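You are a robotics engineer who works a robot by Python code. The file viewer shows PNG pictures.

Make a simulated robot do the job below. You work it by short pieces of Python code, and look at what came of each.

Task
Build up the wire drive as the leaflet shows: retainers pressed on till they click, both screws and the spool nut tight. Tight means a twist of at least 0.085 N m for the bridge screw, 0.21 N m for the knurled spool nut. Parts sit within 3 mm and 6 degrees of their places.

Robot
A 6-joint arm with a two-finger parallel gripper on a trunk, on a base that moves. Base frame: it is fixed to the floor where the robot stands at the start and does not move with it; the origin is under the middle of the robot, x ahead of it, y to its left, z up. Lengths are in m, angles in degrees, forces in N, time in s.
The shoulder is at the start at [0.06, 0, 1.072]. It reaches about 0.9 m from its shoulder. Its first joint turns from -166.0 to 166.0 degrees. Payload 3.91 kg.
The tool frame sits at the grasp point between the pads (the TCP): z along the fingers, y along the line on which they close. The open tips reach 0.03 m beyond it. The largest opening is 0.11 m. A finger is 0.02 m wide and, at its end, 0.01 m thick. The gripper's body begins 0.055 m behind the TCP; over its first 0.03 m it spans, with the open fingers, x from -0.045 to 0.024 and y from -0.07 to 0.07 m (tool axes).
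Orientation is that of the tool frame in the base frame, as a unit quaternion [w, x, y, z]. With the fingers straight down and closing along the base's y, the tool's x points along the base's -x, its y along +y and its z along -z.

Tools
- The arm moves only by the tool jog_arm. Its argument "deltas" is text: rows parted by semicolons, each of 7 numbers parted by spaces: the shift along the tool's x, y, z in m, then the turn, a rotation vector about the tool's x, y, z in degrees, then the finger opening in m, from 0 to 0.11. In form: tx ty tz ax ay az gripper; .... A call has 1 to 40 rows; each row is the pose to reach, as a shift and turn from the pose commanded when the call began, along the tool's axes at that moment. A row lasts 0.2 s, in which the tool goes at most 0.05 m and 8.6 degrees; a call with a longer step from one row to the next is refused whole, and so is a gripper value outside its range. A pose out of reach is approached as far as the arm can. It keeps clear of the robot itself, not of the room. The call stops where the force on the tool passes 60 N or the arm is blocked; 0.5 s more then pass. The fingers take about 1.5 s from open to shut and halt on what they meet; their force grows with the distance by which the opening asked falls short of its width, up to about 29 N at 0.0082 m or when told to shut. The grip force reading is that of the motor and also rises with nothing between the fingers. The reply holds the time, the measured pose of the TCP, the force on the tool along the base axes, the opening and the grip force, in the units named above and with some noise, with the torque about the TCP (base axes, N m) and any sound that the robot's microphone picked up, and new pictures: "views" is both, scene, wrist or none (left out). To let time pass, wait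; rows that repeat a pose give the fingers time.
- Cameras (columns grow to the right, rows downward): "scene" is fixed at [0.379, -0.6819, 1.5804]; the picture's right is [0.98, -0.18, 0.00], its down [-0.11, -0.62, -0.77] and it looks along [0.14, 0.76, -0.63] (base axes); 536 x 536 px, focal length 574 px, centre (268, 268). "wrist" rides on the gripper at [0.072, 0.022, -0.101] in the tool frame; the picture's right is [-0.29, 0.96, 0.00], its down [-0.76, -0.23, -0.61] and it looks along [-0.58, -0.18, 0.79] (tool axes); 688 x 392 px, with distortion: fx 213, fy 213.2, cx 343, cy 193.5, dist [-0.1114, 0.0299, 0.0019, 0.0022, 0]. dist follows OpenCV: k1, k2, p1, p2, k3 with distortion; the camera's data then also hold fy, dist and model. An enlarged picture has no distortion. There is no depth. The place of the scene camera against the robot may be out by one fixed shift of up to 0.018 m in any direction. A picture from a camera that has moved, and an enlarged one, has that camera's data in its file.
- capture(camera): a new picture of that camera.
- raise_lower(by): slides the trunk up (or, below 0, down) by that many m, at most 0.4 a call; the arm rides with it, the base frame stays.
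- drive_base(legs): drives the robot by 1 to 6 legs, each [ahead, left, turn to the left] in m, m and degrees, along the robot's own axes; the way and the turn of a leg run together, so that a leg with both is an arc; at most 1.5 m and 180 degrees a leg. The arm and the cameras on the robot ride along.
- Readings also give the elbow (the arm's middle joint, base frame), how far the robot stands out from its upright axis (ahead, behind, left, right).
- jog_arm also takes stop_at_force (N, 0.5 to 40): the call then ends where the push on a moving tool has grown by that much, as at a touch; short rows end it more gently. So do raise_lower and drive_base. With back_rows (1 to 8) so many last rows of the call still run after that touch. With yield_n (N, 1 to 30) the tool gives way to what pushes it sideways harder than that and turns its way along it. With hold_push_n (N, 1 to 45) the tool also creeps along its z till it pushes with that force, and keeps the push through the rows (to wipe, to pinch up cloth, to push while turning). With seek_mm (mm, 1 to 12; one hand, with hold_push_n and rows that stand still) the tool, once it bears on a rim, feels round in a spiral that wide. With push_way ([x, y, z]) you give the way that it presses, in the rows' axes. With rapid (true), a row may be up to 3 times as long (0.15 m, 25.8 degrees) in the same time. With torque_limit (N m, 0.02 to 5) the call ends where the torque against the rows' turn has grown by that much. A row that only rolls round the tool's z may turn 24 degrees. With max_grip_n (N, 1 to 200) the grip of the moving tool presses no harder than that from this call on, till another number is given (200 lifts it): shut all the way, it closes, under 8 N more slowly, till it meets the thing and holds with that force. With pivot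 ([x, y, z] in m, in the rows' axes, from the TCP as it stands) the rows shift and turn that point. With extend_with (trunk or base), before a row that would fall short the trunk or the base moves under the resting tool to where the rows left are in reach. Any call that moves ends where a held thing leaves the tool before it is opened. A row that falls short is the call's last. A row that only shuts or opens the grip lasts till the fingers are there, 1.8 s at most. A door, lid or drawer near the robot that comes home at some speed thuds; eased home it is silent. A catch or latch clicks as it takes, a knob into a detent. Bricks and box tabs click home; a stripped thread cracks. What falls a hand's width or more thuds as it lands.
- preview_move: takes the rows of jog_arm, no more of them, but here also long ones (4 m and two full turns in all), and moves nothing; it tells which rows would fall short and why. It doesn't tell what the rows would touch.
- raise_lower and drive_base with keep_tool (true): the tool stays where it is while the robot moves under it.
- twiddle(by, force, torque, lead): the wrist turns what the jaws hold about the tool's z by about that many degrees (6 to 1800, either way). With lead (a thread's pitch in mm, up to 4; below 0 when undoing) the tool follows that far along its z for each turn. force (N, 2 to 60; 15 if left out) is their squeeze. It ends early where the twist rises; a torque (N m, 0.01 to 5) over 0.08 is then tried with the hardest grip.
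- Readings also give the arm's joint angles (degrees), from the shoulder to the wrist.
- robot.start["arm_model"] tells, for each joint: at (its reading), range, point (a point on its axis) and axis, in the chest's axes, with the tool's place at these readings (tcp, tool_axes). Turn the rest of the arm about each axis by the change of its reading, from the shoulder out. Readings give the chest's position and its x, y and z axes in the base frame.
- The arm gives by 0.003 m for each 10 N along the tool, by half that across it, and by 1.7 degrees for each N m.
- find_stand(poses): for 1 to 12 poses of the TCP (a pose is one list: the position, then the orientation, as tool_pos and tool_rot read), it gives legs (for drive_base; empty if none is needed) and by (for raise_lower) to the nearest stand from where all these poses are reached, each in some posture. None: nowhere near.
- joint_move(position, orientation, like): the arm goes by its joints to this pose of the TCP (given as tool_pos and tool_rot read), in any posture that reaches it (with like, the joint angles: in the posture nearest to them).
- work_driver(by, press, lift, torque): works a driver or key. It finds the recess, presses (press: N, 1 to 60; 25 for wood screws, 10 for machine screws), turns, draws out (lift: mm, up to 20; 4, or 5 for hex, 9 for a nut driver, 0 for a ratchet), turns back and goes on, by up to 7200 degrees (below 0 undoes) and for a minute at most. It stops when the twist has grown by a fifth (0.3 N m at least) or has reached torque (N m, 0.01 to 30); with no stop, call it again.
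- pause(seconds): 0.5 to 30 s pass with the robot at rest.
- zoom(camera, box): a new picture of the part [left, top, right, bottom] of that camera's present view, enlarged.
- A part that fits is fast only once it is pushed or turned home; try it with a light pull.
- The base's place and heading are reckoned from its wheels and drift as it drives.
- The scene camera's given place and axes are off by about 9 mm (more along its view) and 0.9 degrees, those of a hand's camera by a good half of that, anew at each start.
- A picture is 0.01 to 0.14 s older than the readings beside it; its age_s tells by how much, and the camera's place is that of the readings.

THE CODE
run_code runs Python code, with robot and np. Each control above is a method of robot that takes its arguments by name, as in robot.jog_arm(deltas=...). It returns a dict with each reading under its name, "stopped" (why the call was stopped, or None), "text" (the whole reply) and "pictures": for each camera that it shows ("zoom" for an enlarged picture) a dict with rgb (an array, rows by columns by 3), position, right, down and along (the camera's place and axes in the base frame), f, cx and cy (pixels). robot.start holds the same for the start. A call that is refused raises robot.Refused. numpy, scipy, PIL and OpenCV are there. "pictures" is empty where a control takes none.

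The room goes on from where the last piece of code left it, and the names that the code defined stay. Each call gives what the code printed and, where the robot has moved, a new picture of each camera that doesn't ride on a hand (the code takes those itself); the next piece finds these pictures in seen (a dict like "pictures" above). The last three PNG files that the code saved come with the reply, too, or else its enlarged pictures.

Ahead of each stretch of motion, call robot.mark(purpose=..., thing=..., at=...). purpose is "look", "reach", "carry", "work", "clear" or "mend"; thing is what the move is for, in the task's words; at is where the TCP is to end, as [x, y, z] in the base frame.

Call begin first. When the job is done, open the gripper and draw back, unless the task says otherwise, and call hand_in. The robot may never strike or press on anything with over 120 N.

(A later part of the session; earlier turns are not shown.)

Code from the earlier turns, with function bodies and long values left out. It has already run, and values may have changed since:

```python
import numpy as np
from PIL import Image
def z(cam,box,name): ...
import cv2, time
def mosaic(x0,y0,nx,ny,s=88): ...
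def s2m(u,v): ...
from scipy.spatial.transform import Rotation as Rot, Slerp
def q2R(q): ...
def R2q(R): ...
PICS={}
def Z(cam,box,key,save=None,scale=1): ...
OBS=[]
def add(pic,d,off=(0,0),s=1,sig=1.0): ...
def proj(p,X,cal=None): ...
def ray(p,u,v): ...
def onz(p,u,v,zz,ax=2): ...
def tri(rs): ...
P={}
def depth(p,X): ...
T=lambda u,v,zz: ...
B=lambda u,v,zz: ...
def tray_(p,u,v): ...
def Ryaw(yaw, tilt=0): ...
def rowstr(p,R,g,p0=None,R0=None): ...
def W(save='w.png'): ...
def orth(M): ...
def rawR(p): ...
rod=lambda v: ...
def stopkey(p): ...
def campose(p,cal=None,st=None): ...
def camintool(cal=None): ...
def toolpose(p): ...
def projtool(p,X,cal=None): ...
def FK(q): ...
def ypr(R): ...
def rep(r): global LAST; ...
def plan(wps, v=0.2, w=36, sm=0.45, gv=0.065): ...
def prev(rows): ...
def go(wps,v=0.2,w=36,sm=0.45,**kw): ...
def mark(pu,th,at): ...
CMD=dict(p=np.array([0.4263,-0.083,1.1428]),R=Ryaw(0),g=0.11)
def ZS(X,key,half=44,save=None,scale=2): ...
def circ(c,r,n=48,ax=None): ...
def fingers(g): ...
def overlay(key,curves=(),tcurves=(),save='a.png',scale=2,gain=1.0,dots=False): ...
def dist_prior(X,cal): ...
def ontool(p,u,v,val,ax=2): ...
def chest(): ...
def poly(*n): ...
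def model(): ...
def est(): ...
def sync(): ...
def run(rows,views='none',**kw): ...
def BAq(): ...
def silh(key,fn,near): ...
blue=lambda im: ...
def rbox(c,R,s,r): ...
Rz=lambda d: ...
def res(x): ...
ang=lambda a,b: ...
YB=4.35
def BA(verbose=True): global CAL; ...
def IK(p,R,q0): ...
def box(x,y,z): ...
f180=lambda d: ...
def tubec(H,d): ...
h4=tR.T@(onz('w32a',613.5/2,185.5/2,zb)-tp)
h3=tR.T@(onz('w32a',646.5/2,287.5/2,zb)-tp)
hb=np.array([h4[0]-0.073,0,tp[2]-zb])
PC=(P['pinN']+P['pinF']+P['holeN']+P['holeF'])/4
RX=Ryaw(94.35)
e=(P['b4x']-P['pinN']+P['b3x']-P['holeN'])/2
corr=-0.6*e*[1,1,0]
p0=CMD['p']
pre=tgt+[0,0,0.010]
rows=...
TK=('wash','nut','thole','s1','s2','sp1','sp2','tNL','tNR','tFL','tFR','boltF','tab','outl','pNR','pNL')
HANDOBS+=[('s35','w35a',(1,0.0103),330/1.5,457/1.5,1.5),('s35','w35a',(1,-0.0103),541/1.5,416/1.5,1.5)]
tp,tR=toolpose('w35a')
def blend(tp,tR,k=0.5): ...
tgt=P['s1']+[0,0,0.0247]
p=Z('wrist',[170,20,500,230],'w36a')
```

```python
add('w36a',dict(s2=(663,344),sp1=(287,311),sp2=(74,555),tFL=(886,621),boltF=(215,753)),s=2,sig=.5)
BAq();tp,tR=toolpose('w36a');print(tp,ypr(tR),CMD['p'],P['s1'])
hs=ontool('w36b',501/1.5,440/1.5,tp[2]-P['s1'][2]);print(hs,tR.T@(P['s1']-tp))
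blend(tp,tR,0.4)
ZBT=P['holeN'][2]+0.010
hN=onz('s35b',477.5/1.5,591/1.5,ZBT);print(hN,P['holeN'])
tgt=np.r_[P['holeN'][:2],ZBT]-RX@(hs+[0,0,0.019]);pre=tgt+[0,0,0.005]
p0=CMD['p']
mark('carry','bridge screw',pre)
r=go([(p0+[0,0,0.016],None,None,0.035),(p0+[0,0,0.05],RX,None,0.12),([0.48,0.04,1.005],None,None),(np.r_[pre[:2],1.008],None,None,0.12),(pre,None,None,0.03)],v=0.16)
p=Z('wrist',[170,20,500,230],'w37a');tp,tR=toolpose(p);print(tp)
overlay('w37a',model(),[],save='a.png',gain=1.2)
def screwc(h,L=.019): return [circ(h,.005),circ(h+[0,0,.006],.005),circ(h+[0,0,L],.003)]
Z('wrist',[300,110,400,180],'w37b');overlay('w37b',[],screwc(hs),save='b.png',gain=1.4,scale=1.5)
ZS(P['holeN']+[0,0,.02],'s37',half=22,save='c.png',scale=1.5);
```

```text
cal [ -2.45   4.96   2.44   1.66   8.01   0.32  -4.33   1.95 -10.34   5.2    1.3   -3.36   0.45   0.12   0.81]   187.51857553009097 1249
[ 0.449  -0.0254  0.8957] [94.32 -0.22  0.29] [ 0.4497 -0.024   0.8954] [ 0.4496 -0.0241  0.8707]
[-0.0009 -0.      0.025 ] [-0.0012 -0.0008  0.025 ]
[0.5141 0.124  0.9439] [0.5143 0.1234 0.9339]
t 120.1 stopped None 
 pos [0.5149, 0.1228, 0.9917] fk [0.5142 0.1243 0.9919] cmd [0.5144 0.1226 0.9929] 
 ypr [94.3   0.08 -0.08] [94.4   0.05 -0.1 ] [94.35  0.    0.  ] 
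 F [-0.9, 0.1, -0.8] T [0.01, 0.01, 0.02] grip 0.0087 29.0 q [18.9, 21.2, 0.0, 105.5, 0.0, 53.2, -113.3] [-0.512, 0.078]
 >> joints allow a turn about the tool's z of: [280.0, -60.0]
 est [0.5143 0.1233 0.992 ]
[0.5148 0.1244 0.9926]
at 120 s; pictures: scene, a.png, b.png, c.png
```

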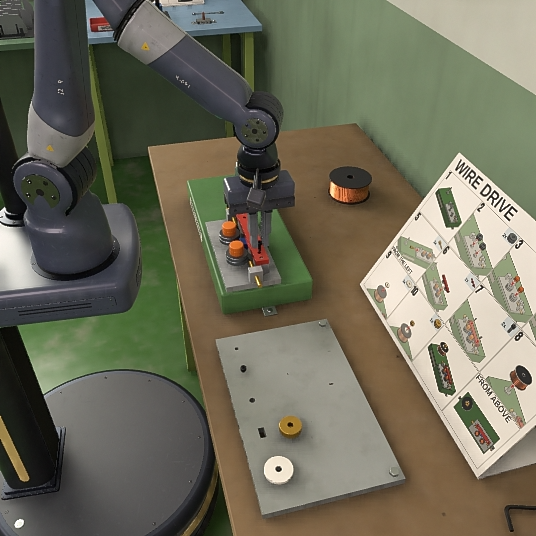

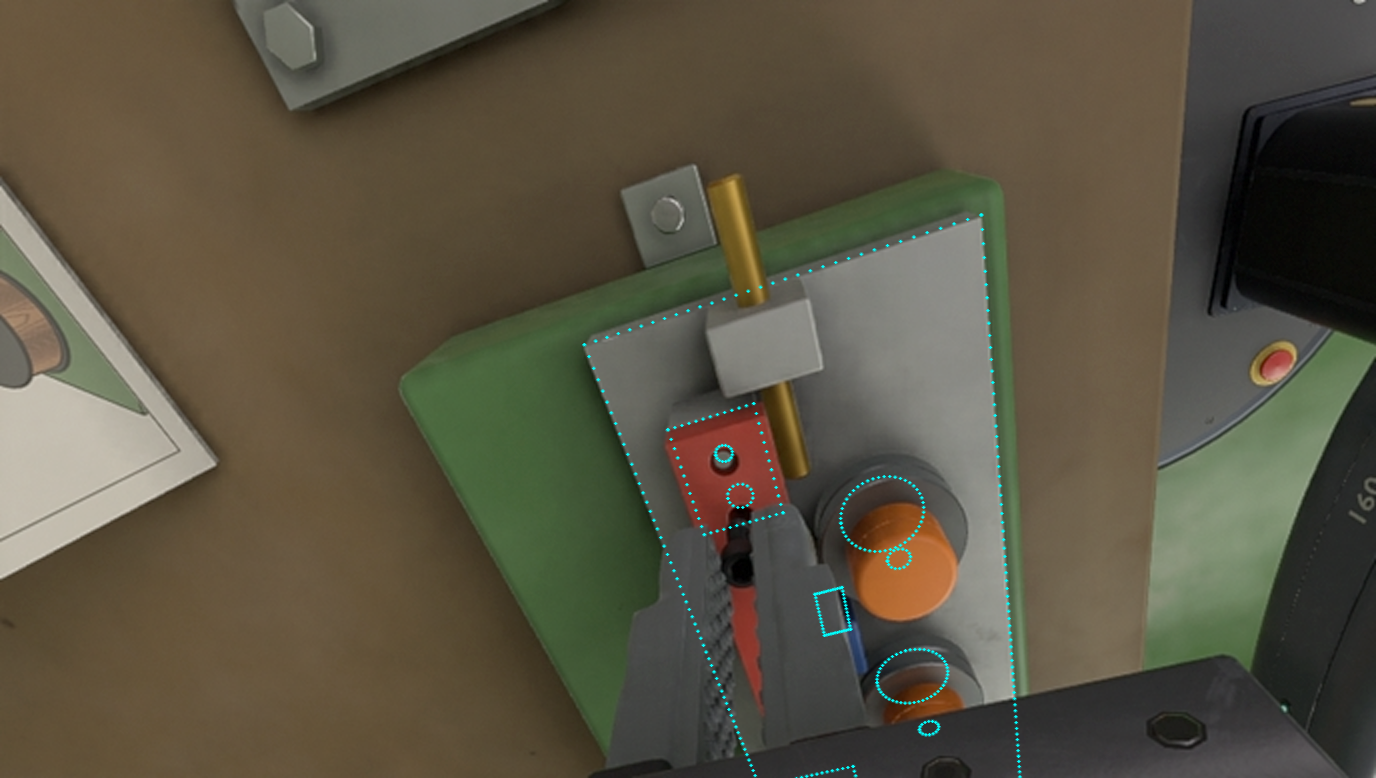

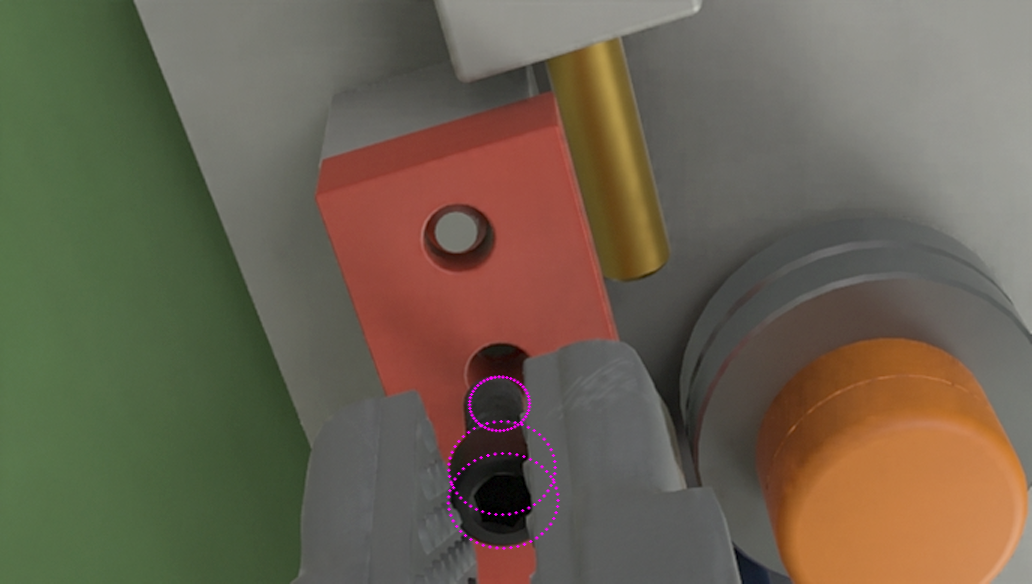

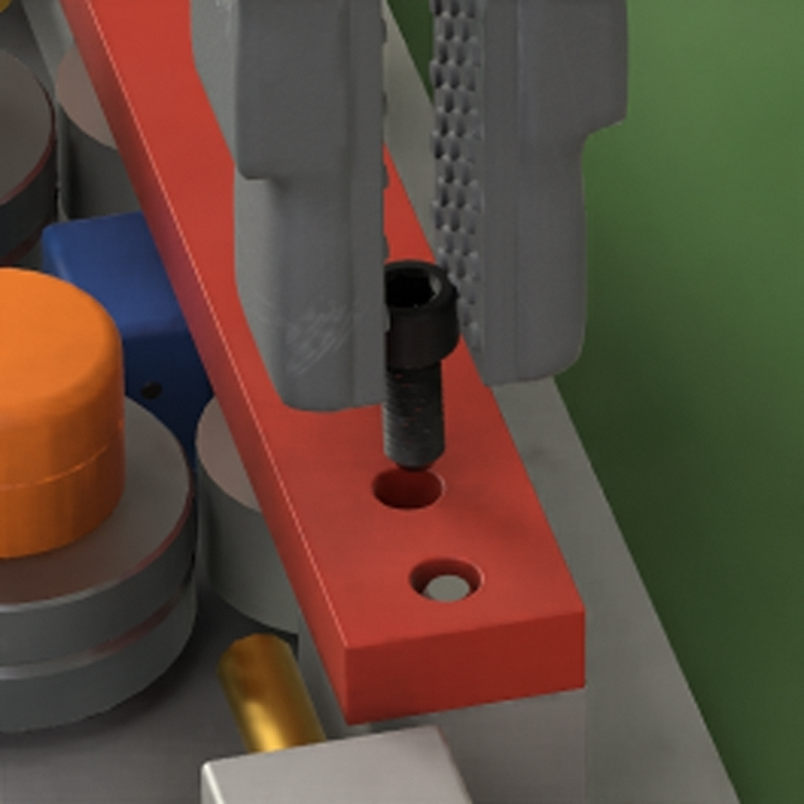

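```python
add('w37a',dict(pNR=(585,346),pNL=(981,218),tFR=(291,109),boltF=(289,36),tab=(667,215)),s=2,sig=.6)
add('w37b',dict(pinN=(455,232),Bh4=(458,238),Bh3=(499,375),sx37=(504,500)),s=1.5,sig=.8)
add('s37',dict(pinN=(446,588),Bh4=(446,579),Bh3=(409,488),sx37=(410,287),gdN=(151,390)),s=1.5,sig=1.2)
HANDOBS+=[('s37','w37a',(1,0.00435),384/1.5,404/1.5,2),('s37','w37a',(1,-0.00435),488/1.5,387/1.5,2)]
BAq();tp,tR=toolpose('w37a');print(tp,ypr(tR),CMD['p'])
hs=tR.T@(P['sx37']-tp);print(hs,P['sx37'],P['Bh3'],P['holeN'])
overlay('s37',[tp+c@tR.T for c in screwc(hs)]+[circ(P['Bh3'],.0035)],save='c.png',scale=1.5,gain=1.4);
```

```text
cal [ -2.39   5.06   2.52   1.78   7.95   0.37  -4.31   1.94 -10.33   5.23   1.23  -3.41   0.45   0.06   0.81]   197.24804821904684 1296
[0.5146 0.1236 0.9922] [94.35 -0.05 -0.08] [0.5144 0.1226 0.9929]
[-0.      0.0003  0.0237] [0.5143 0.1237 0.9686] [0.5143 0.1236 0.9441] [0.5143 0.1235 0.9339]
at 120 s; pictures: c.png
```

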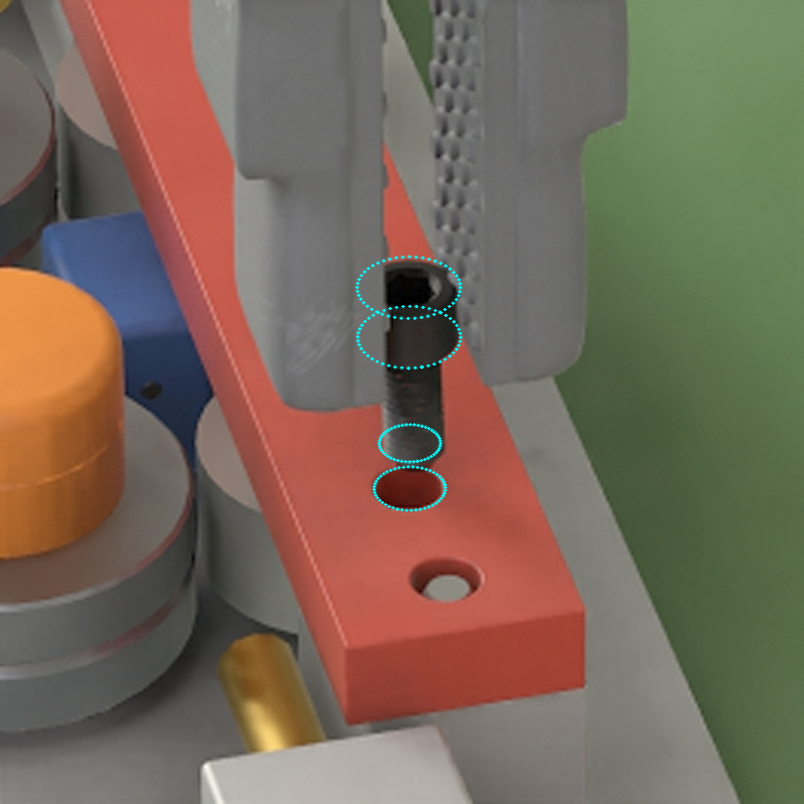

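```python
hs=np.array([-0.0006,0,0.0246])
a=CMD['p']+[-0.0003,-0.0001,-0.002]
mark('carry','bridge screw',np.r_[a[:2],0.979])
r=go([(a,None,None,0.008),(np.r_[a[:2],0.9755],None,None,0.01)],sm=0.2,stop_at_force=3)
Z('wrist',[300,110,400,180],'w38b');overlay('w38b',[circ(P['Bh4'],.0035)],screwc(hs),save='b.png',gain=1.4,scale=1.5)
ZS(P['holeN']+[0,0,.02],'s38',half=22,save='c.png',scale=1.5);
```

```text
t 122.4 stopped stopped in row 9: the force on the tool changed by as much as was asked; the commanded pose now lies on the row's line, as far along as the tool got 
 pos [0.5125, 0.123, 0.9791] fk [0.5135 0.1236 0.98  ] cmd [0.5141 0.1225 0.9755] 
 ypr [94.3   0.09 -0.24] [94.46  0.16 -0.16] [94.35  0.    0.  ] 
 F [1.2, -1.0, 0.6] T [-0.07, -0.01, 0.02] grip 0.0086 28.8 q [19.0, 22.5, 0.0, 106.4, -0.1, 50.9, -113.4] [-0.511, 0.079]
 >> joints allow a turn about the tool's z of: [280.0, -60.0] | stopped in row 9: the force on the tool changed by as much as was asked; the commanded pose now lies on the row's line, as far along as the tool got
 est [0.5129 0.1229 0.9799]
sync [0.5129 0.1229 0.9799] [94.4   0.13 -0.19]
at 122 s; pictures: scene, b.png, c.png
```

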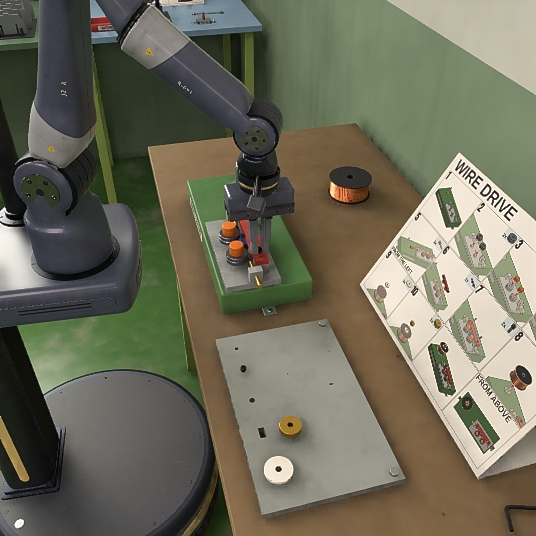

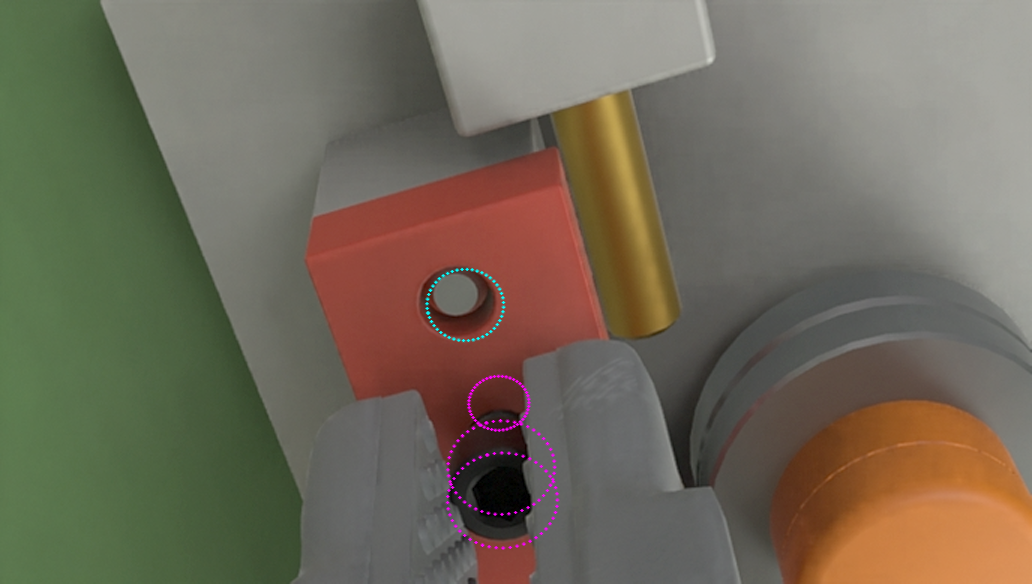

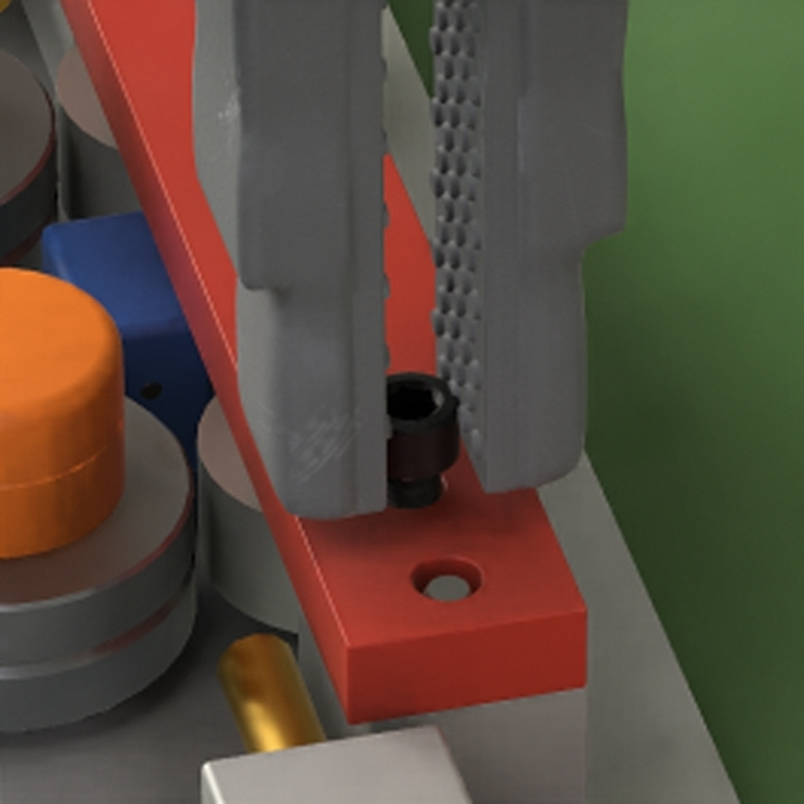

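```python
p=Z('wrist',[170,20,500,230],'w38a')
def track(src,dst,names,sig=.5,w=9,sr=8):
    out={}
    for o in list(OBS):
        if o[0]==src and o[1] in names:
            X=P[o[1]];g=np.array([[-1,-1,0],[1,-1,0],[1,1,0],[-1,1,0]])*.005+X
            a=proj(src,g)+(np.array(o[2:4])-proj(src,X))-.5;b=proj(dst,g)-.5;c=proj(dst,X)
            k=4;n=(w+sr)*k
            Hs=cv2.getPerspectiveTransform(a.astype('f4'),((b-(c-.5))*k+w*k).astype('f4'))
            Tm=cv2.warpPerspective(PICS[src]['rgb'],Hs,(2*w*k+1,)*2,flags=cv2.INTER_CUBIC)
            I=cv2.warpAffine(PICS[dst]['rgb'],np.array([[k,0,n-(c[0]-.5)*k],[0,k,n-(c[1]-.5)*k]]),(2*n+1,)*2,flags=cv2.INTER_CUBIC)
            m=cv2.matchTemplate(I,Tm,cv2.TM_CCOEFF_NORMED);_,v,_,l=cv2.minMaxLoc(m)
            d=(np.array(l)-sr*k)/k;out[o[1]]=(d.tolist(),round(v,2))
            if v>.85: OBS.append((dst,o[1],*(c+d),sig))
    print(out)
track('w37a','w38a',['pNR','pNL','tFR','boltF','tab']);track('w37b','w38b',['pinN','Bh4'],w=25)
add('w38b',dict(sx38=(503,492)),s=1.5,sig=.8);add('s38',dict(sx38=(412,398)),s=1.5,sig=1.2)
HANDOBS+=[('s38','w38a',(1,0.00435),387/1.5,512/1.5,2),('s38','w38a',(1,-0.00435),489/1.5,494/1.5,2)]
BAq();tp,tR=toolpose('w38a');print(tp,ypr(tR),'head',P['sx38'],'hole',P['holeN'],P['Bh3'],tR.T@(P['sx38']-tp))
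overlay('w38a',model(),[],save='a.png',gain=1.2,scale=1);
```

```text
{'pNR': ([-1.0, -2.25], 0.99), 'pNL': ([-0.75, -1.5], 1.0), 'tFR': ([-0.75, -1.5], 0.99), 'boltF': ([-1.5, -1.0], 0.98), 'tab': ([-1.5, -0.75], 0.95)}
{'pinN': ([-6.5, -1.0], 0.97), 'Bh4': ([-5.5, -2.75], 0.97)}
cal [ -2.44   4.96   2.55   1.68   8.03   0.49  -4.25   2.   -10.28   5.53   1.07  -3.42   0.45   0.06   0.81]   208.8186708439187 1327
[0.5143 0.1225 0.9802] [94.31 -0.03 -0.2 ] head [0.5141 0.1217 0.9565] hole [0.5144 0.1235 0.9339] [0.5144 0.1235 0.9441] [0.0008 0.0004 0.0237]
at 122 s; pictures: a.png
```

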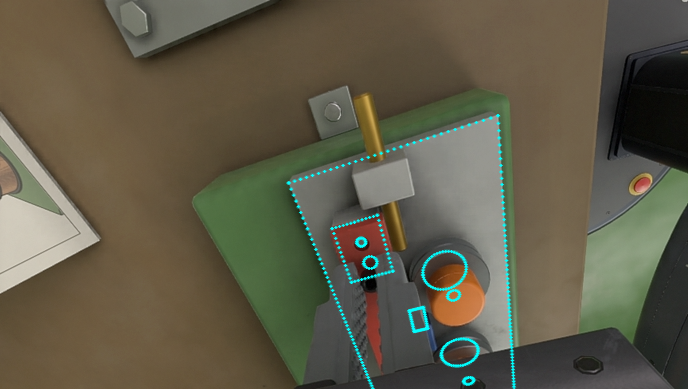

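```python
CMD['p']=np.array([0.5142,0.1225,0.9801]);CMD['R']=RX
a=np.array([0.5144,0.1236,0.9800])
mark('work','bridge screw',a)
r=go([(a,None,None,0.004),(a-[0,0,0.0008],None,None,0.004)],sm=0.1)
def scr(n,ref,refb,X,names,namesb):
    Z('wrist',[170,20,500,230],f'w{n}a');Z('wrist',[300,110,400,180],f'w{n}b')
    track(ref,f'w{n}a',names)
    if namesb: track(refb,f'w{n}b',namesb,w=25,sr=14)
    BAq();tp,tR=toolpose(f'w{n}a');print(tp,ypr(tR))
    cs=[circ(np.r_[X[:2],tp[2]-0.0242],.005)]
    overlay(f'w{n}b',cs,[],save='b.png',gain=1.5,scale=1.5)
    ZS(X+[0,0,.02],f's{n}',half=22);overlay(f's{n}',cs,save='c.png',scale=1.5,gain=1.4)
    return tp,tR
tp,tR=scr(39,'w37a','w37b',P['holeN'],['pNR','pNL','tFR','boltF','tab'],['pinN'])
```

```text
t 123.1 stopped None 
 pos [0.5125, 0.1232, 0.9791] fk [0.5139 0.1239 0.98  ] cmd [0.5144 0.1236 0.9792] 
 ypr [94.3   0.41 -0.23] [94.35  0.42 -0.16] [94.35  0.    0.  ] 
 F [-0.3, -7.7, 1.2] T [-0.17, 0.01, 0.03] grip 0.0086 29.2 q [18.8, 22.5, 0.0, 106.4, -0.4, 50.8, -112.9] [-0.511, 0.079]
 >> joints allow a turn about the tool's z of: [280.0, -60.0]
 est [0.5132 0.1232 0.9799]
{'pNR': ([-0.75, 0.25], 0.99), 'pNL': ([0.0, 0.5], 1.0), 'tFR': ([-1.5, 0.5], 1.0), 'boltF': ([-2.5, 0.5], 0.98), 'tab': ([-1.25, 0.5], 0.94)}
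{'pinN': ([-3.75, 6.25], 0.97)}
cal [ -2.47   4.8    2.37   1.57   8.09   0.51  -4.25   1.98 -10.29   5.42   1.03  -3.36   0.44   0.08   0.81]   215.0393023829839 1345
[0.5143 0.1228 0.9802] [94.37  0.26 -0.16]
at 123 s; pictures: scene, b.png, c.png
```

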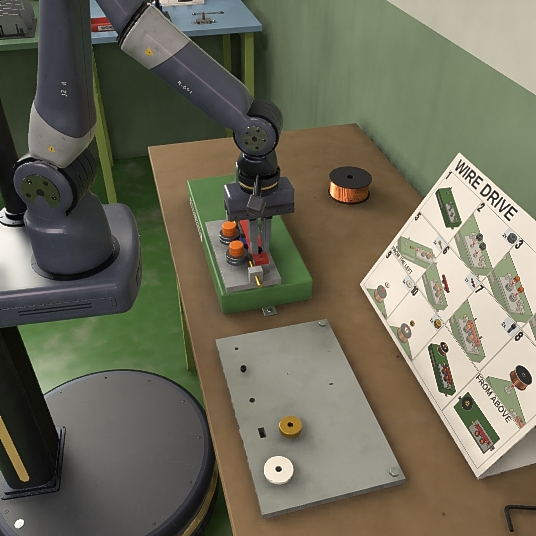

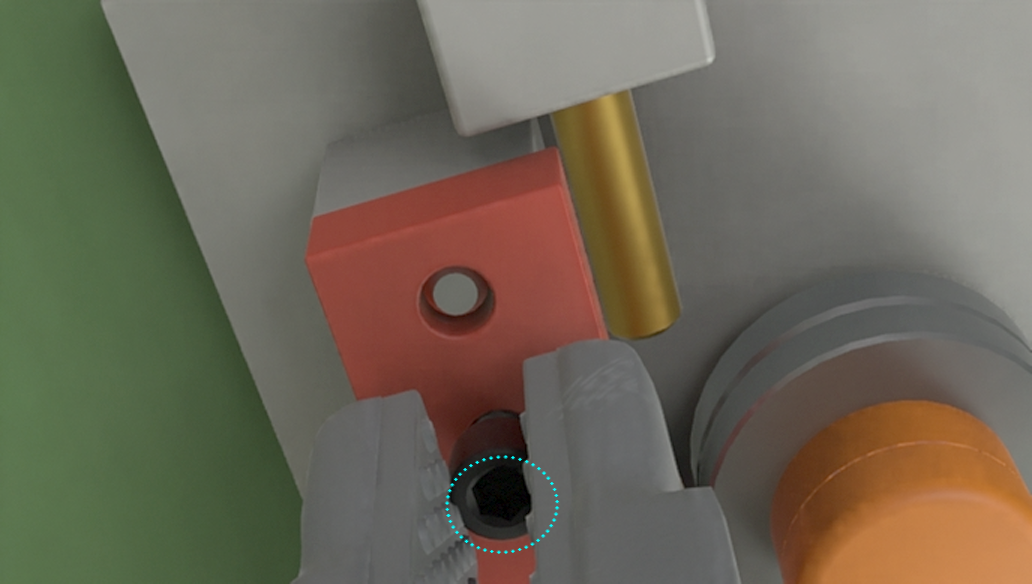

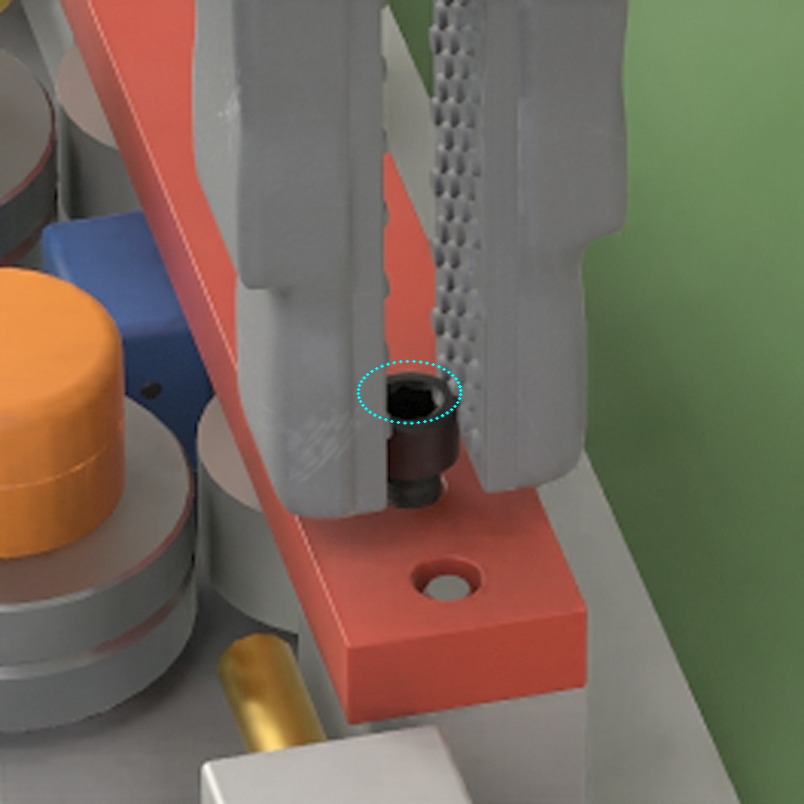

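```python
def crop(key,X,half,scale,gain=2.2,curves=(),tool=False):
    p=PICS[key];u,v=(projtool if tool else proj)(p,X)
    im=overlay(key,[] if tool else curves,curves if tool else [],save=None,scale=scale,gain=gain)
    x0=int((u-half)*scale);y0=int((v-half)*scale);n=2*half*scale
    im=cv2.copyMakeBorder(im,n,n,n,n,cv2.BORDER_CONSTANT)
    return im[y0+n:y0+2*n,x0+n:x0+2*n]
Image.fromarray(np.hstack([crop(k,[0,0,0.033],75,4,tool=True) for k in('w37b','w39b')])).save('a.png')
Image.fromarray(np.hstack([crop('s37',P['sx37']-[0,0,.009],100,3),crop('s39',P['sx38']-[0,0,.009],100,3)])).save('b.png')
```

```text
at 123 s; pictures: a.png, b.png
```

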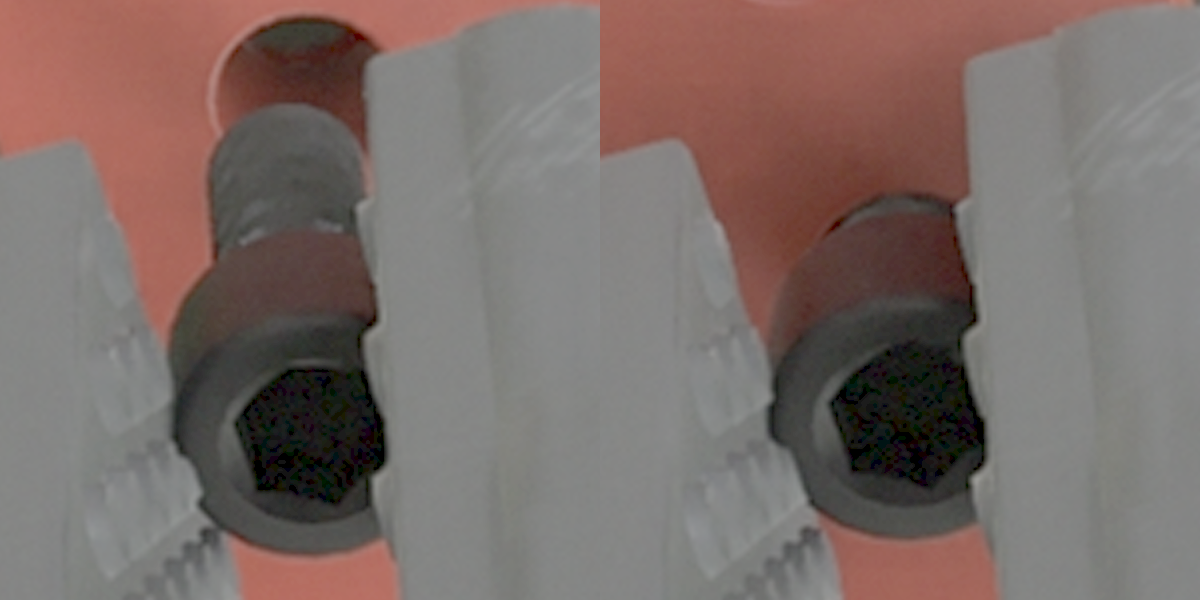

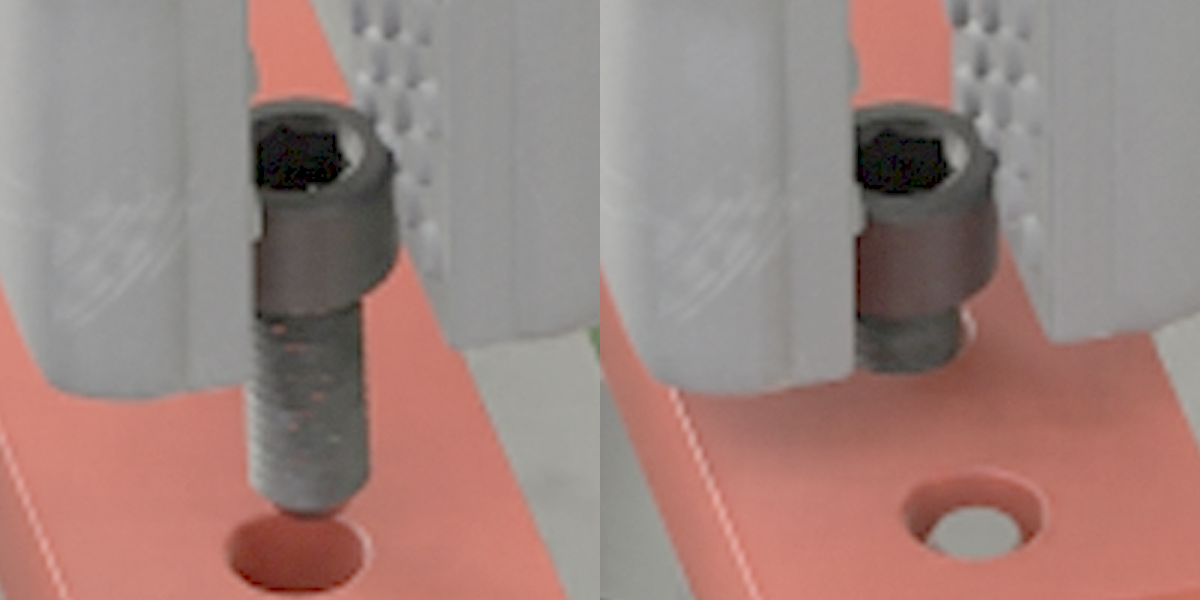

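```python
a=CMD['p']+[0,-0.0011,0]
mark('work','bridge screw',a-[0,0,0.004])
r=go([(a,None,None,0.01)],sm=0.05)
r=rep(robot.twiddle(by=720,force=15,torque=0.12,lead=1));sync()
Z('wrist',[300,110,400,180],'w40b');overlay('w40b',[],screwc(hs),save='b.png',gain=1.6,scale=1.5)
ZS(P['holeN']+[0,0,.02],'s40',half=22,save='c.png',scale=1.5);
```

```text
t 123.4 stopped None 
 pos [0.5125, 0.1232, 0.9791] fk [0.5139 0.1239 0.98  ] cmd [0.5144 0.1225 0.9792] 
 ypr [94.3   0.41 -0.23] [94.45  0.42 -0.16] [94.35  0.    0.  ] 
 F [0.6, -4.2, 0.9] T [-0.1, 0.01, -0.01] grip 0.0086 29.0 q [18.8, 22.5, 0.0, 106.4, -0.4, 50.8, -113.0] [-0.511, 0.079]
 >> joints allow a turn about the tool's z of: [280.0, -60.0]
 est [0.5132 0.1232 0.9799]
t 147.7 stopped None 
 pos [0.5141, 0.1222, 0.9771] fk [0.5147 0.1236 0.9784] cmd [0.5144 0.1225 0.9792] 
 ypr [-86.43  -0.48  -0.18] [-86.29  -0.63  -0.14] [94.35  0.    0.  ] 
 F [1.4, 0.3, -0.1] T [-0.01, 0.03, -0.01] grip 0.0154 0.0 q [18.6, 22.9, 0.0, 106.2, -0.8, 50.8, 68.2] [-0.511, 0.079]
 >> mean force: [-0.69, -0.27, 0.31] | fingers rolled: 720.0 | strokes: 5
sync [0.5143 0.1226 0.9782] [-86.35  -0.57  -0.15]
at 148 s; pictures: scene, b.png, c.png
```

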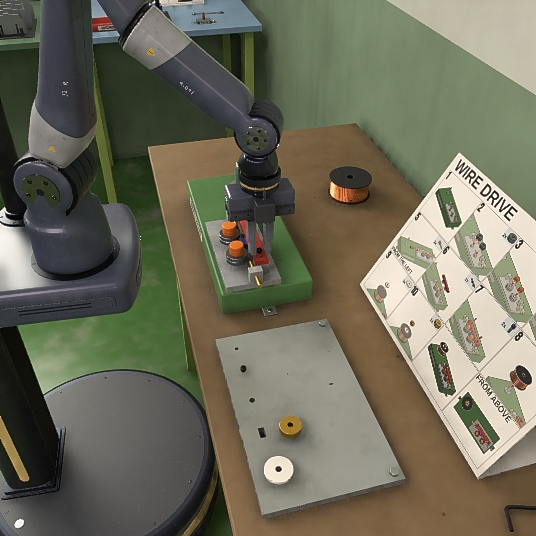

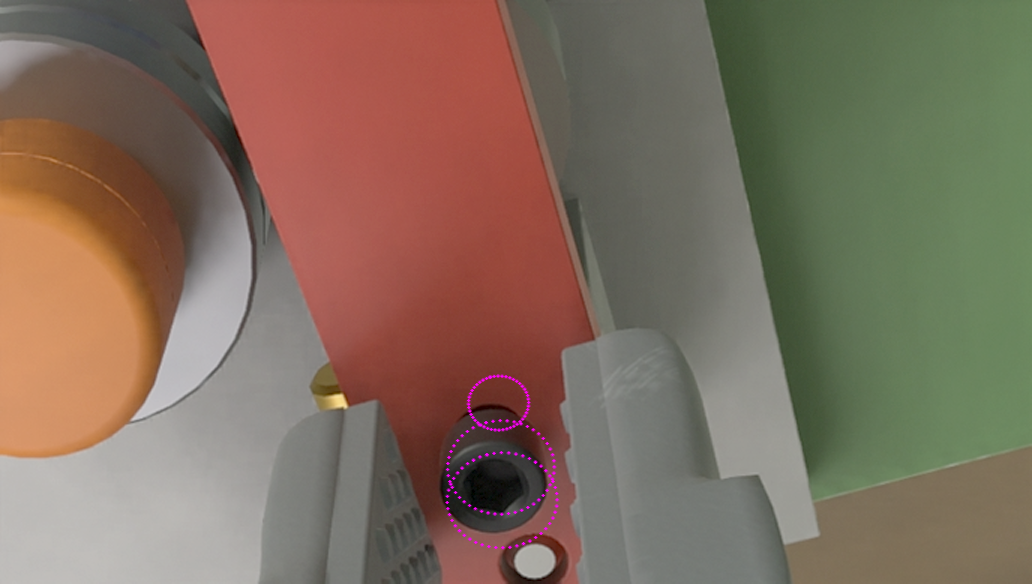

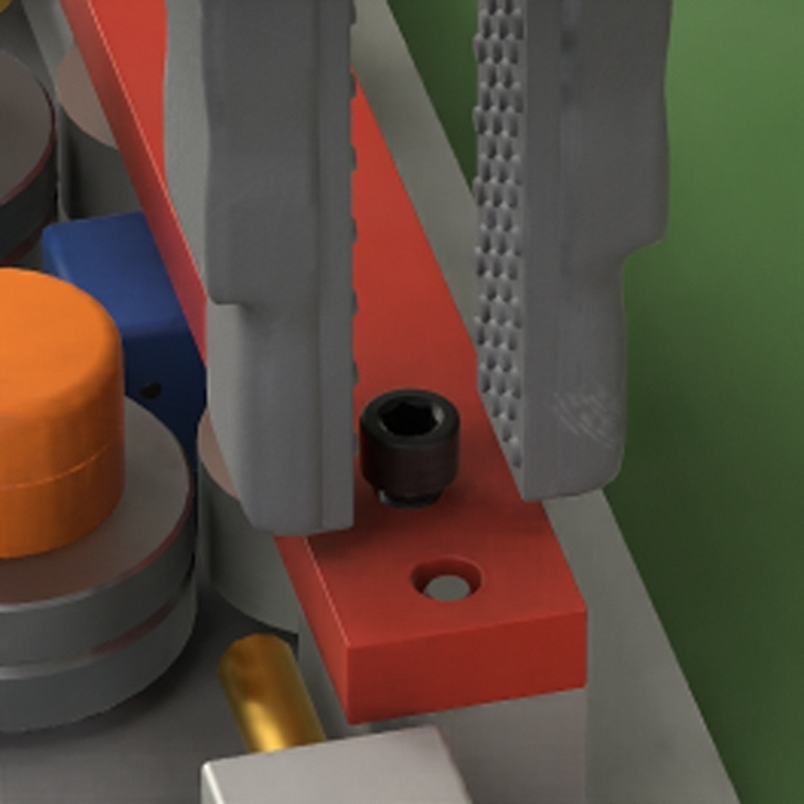

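```python
p=Z('wrist',[170,10,500,220],'w40a')
overlay('w40a',[[P[k]] for k in TK+('pinN','Bh4')],[],save='a.png',gain=1.2);
```

```text
at 148 s; pictures: a.png
```

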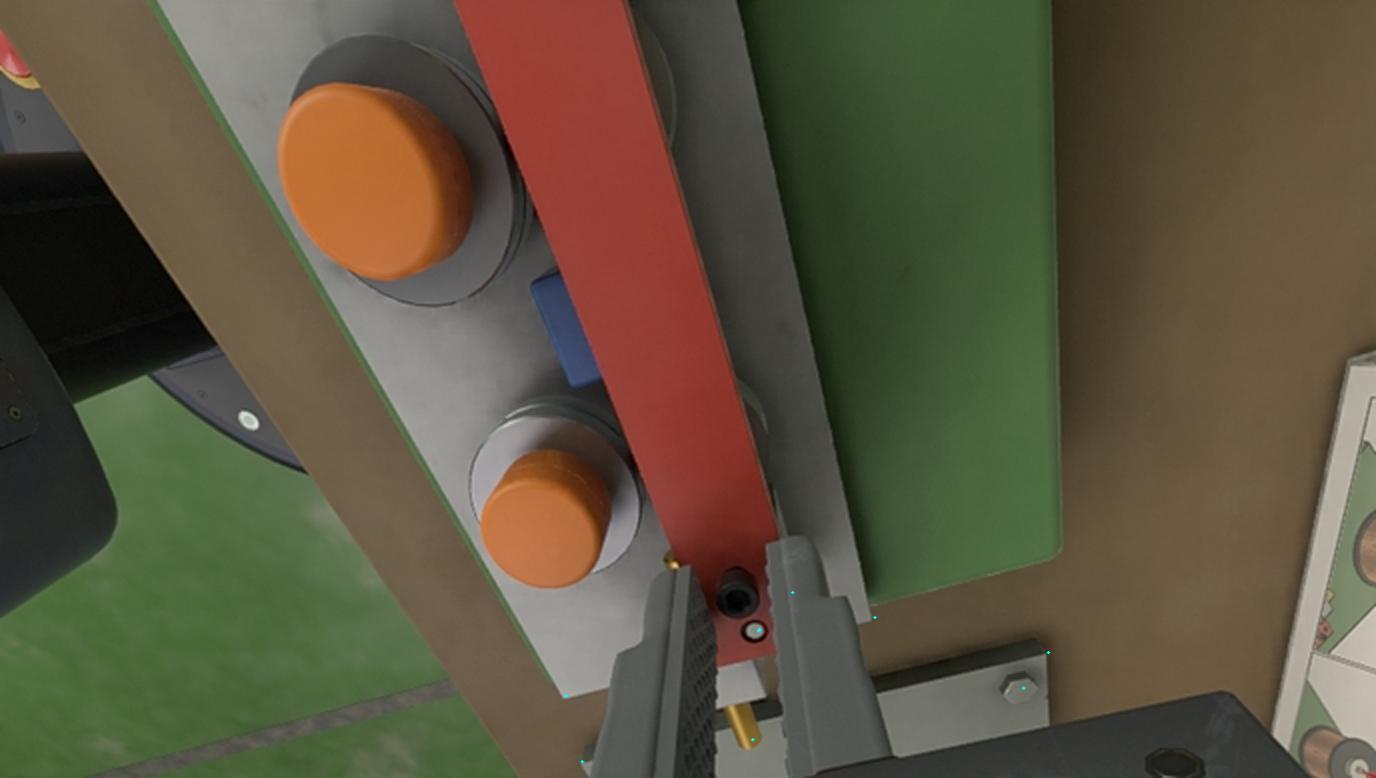

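```python
add('w40a',dict(pNL=(564,699),pNR=(872,620),tFR=(1047,653),boltF=(1021,689)),s=2,sig=.6)
add('w40b',dict(sx40=(495,487),pinN=(534,561),pNR=(818,535)),s=1.5,sig=.8);add('s40',dict(sx40=(410,414)),s=1.5,sig=1.2)
HANDOBS+=[('s40','w40a',(-1,-0.0077),353/1.5,529/1.5,2),('s40','w40a',(-1,0.0077),527/1.5,500/1.5,2)]
BAq();tp,tR=toolpose('w40a');print(tp,ypr(tR),'head',P['sx40'],P['sx38'],'hole',P['holeN'],P['Bh3'],tR.T@(P['sx40']-tp))
```

```text
cal [ -2.43   4.73   2.34   1.49   8.01   0.55  -4.21   2.01 -10.33   5.62   0.85  -3.44   0.46   0.08   0.84]   224.87005711921512 1374
[0.5149 0.1231 0.9784] [-86.43  -0.57  -0.18] head [0.5145 0.1235 0.9533] [0.5141 0.1219 0.9565] hole [0.5143 0.1235 0.9339] [0.5144 0.1237 0.944 ] [ 0.0007 -0.0003  0.0251]
at 148 s; pictures: none, as the robot has not moved
```

```python
mark('work','bridge screw',[0.5144,0.1233,0.975])
r=rep(robot.twiddle(by=1440,force=15,torque=0.12,lead=1));sync()
Z('wrist',[300,110,400,180],'w41b');overlay('w41b',[],screwc(hs),save='b.png',gain=1.6,scale=1.5)
ZS(P['holeN']+[0,0,.02],'s41',half=22);overlay('s41',[circ(np.r_[P['holeN'][:2],0.950],.005)],save='c.png',scale=1.5,gain=1.4);
```

```text
t 199.7 stopped it turns too hard, or the strokes slip, at about 0.10 N m 
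 pos [0.5145, 0.123, 0.9756] fk [0.5146 0.1242 0.9751] cmd [0.5143 0.1226 0.9782] 
 ypr [-53.74  -0.57  -0.87] [-53.57  -0.6   -0.82] [-86.35  -0.57  -0.15] 
 F [0.1, -0.5, -0.9] T [0.01, -0.03, -0.02] grip 0.0156 0.0 q [18.3, 23.3, 0.0, 106.4, -1.3, 50.3, 36.1] [-0.511, 0.079]
 >> mean force: [-0.5, -0.17, 0.24] | fingers rolled: 1085.0 | strokes: 9
sync [0.5144 0.1233 0.9755] [-53.64  -0.59  -0.84]
at 200 s; pictures: scene, b.png, c.png
```

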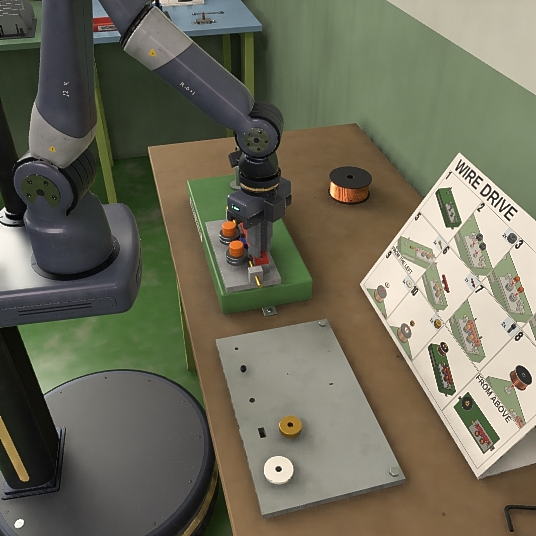

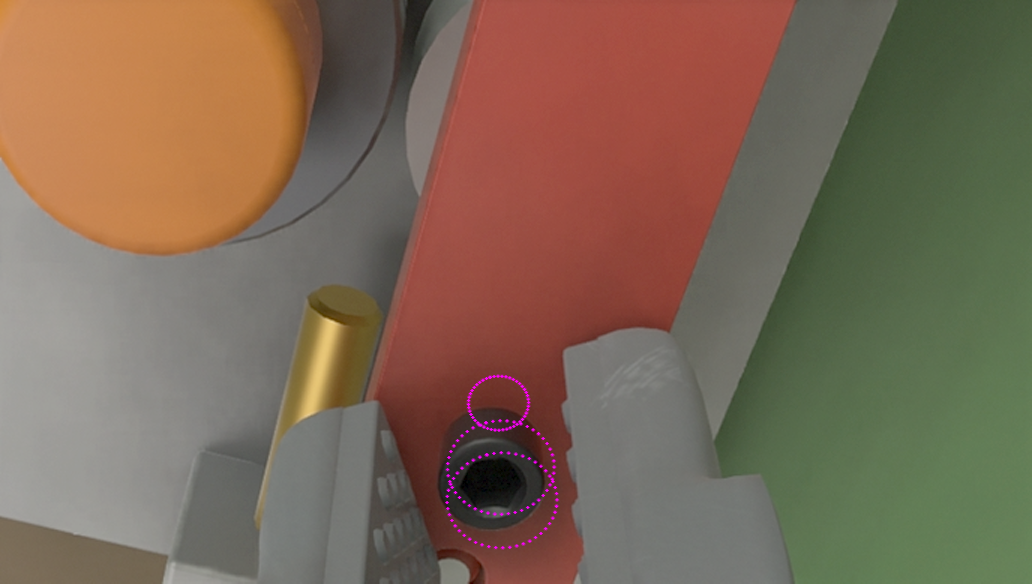

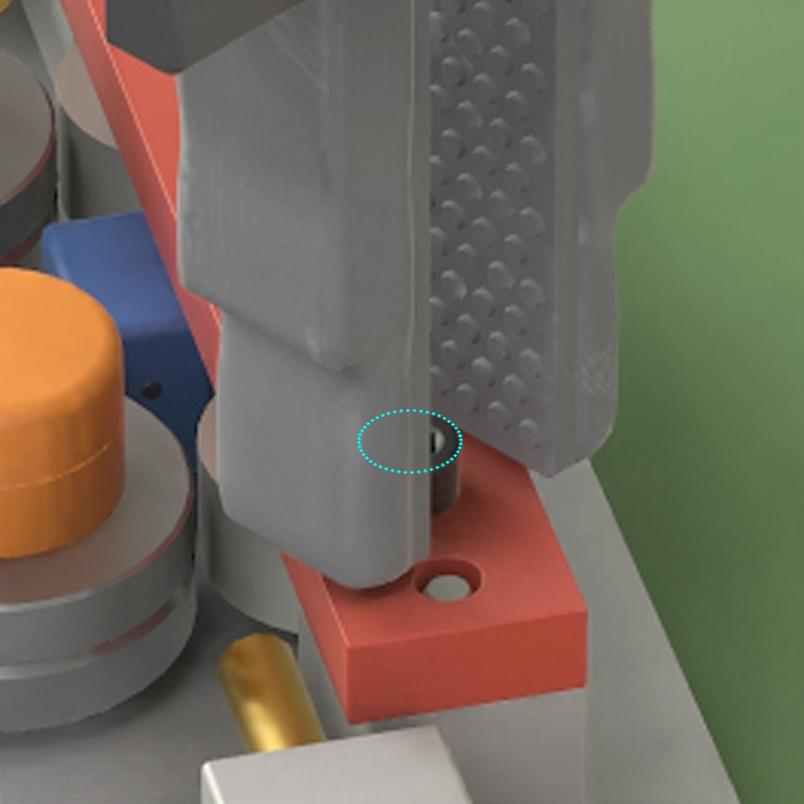

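```python
RY=Ryaw(YB-90)
p0=CMD['p'];CMD['g']=0.0156
tgt=P['s2']+[0,0,0.0248];pre=tgt+[0,0,0.010]
rows=plan([(p0+[0,0,0.012],None,None,0.05),(p0+[0,0,0.028],None,None,0.12),([0.47,-0.02,0.99],RY,0.02),(pre+[0,0,0.05],None,None),(pre+[0,0,0.015],None,None,0.1),(pre,None,None,0.04)],v=0.2)
mark('reach','second bridge screw',pre)
r=run(rows)
p=Z('wrist',[170,10,500,220],'w42a');print(toolpose(p)[0])
overlay('w42a',[[P[k]] for k in TK],fingers(0.02),save='a.png',gain=1.2)
ZS(P['s2'],'s42',half=25,save='b.png',scale=1.5);
```

```text
t 203.0 stopped None 
 pos [0.4537, -0.0742, 0.9045] fk [ 0.4542 -0.0734  0.9052] cmd [ 0.4534 -0.0739  0.9055] 
 ypr [-85.63   0.08  -0.08] [-85.53   0.03  -0.11] [-85.65   0.     0.  ] 
 F [-0.4, 0.0, -0.1] T [0.02, 0.02, 0.0] grip 0.0186 0.0 q [48.5, 39.1, 0.0, 97.0, -0.1, 44.0, 37.1] [-0.511, 0.079]
 >> joints allow a turn about the tool's z of: [130.0, -210.0]
 est [ 0.4538 -0.0741  0.9051]
[ 0.4541 -0.0741  0.907 ]
at 203 s; pictures: scene, a.png, b.png
```

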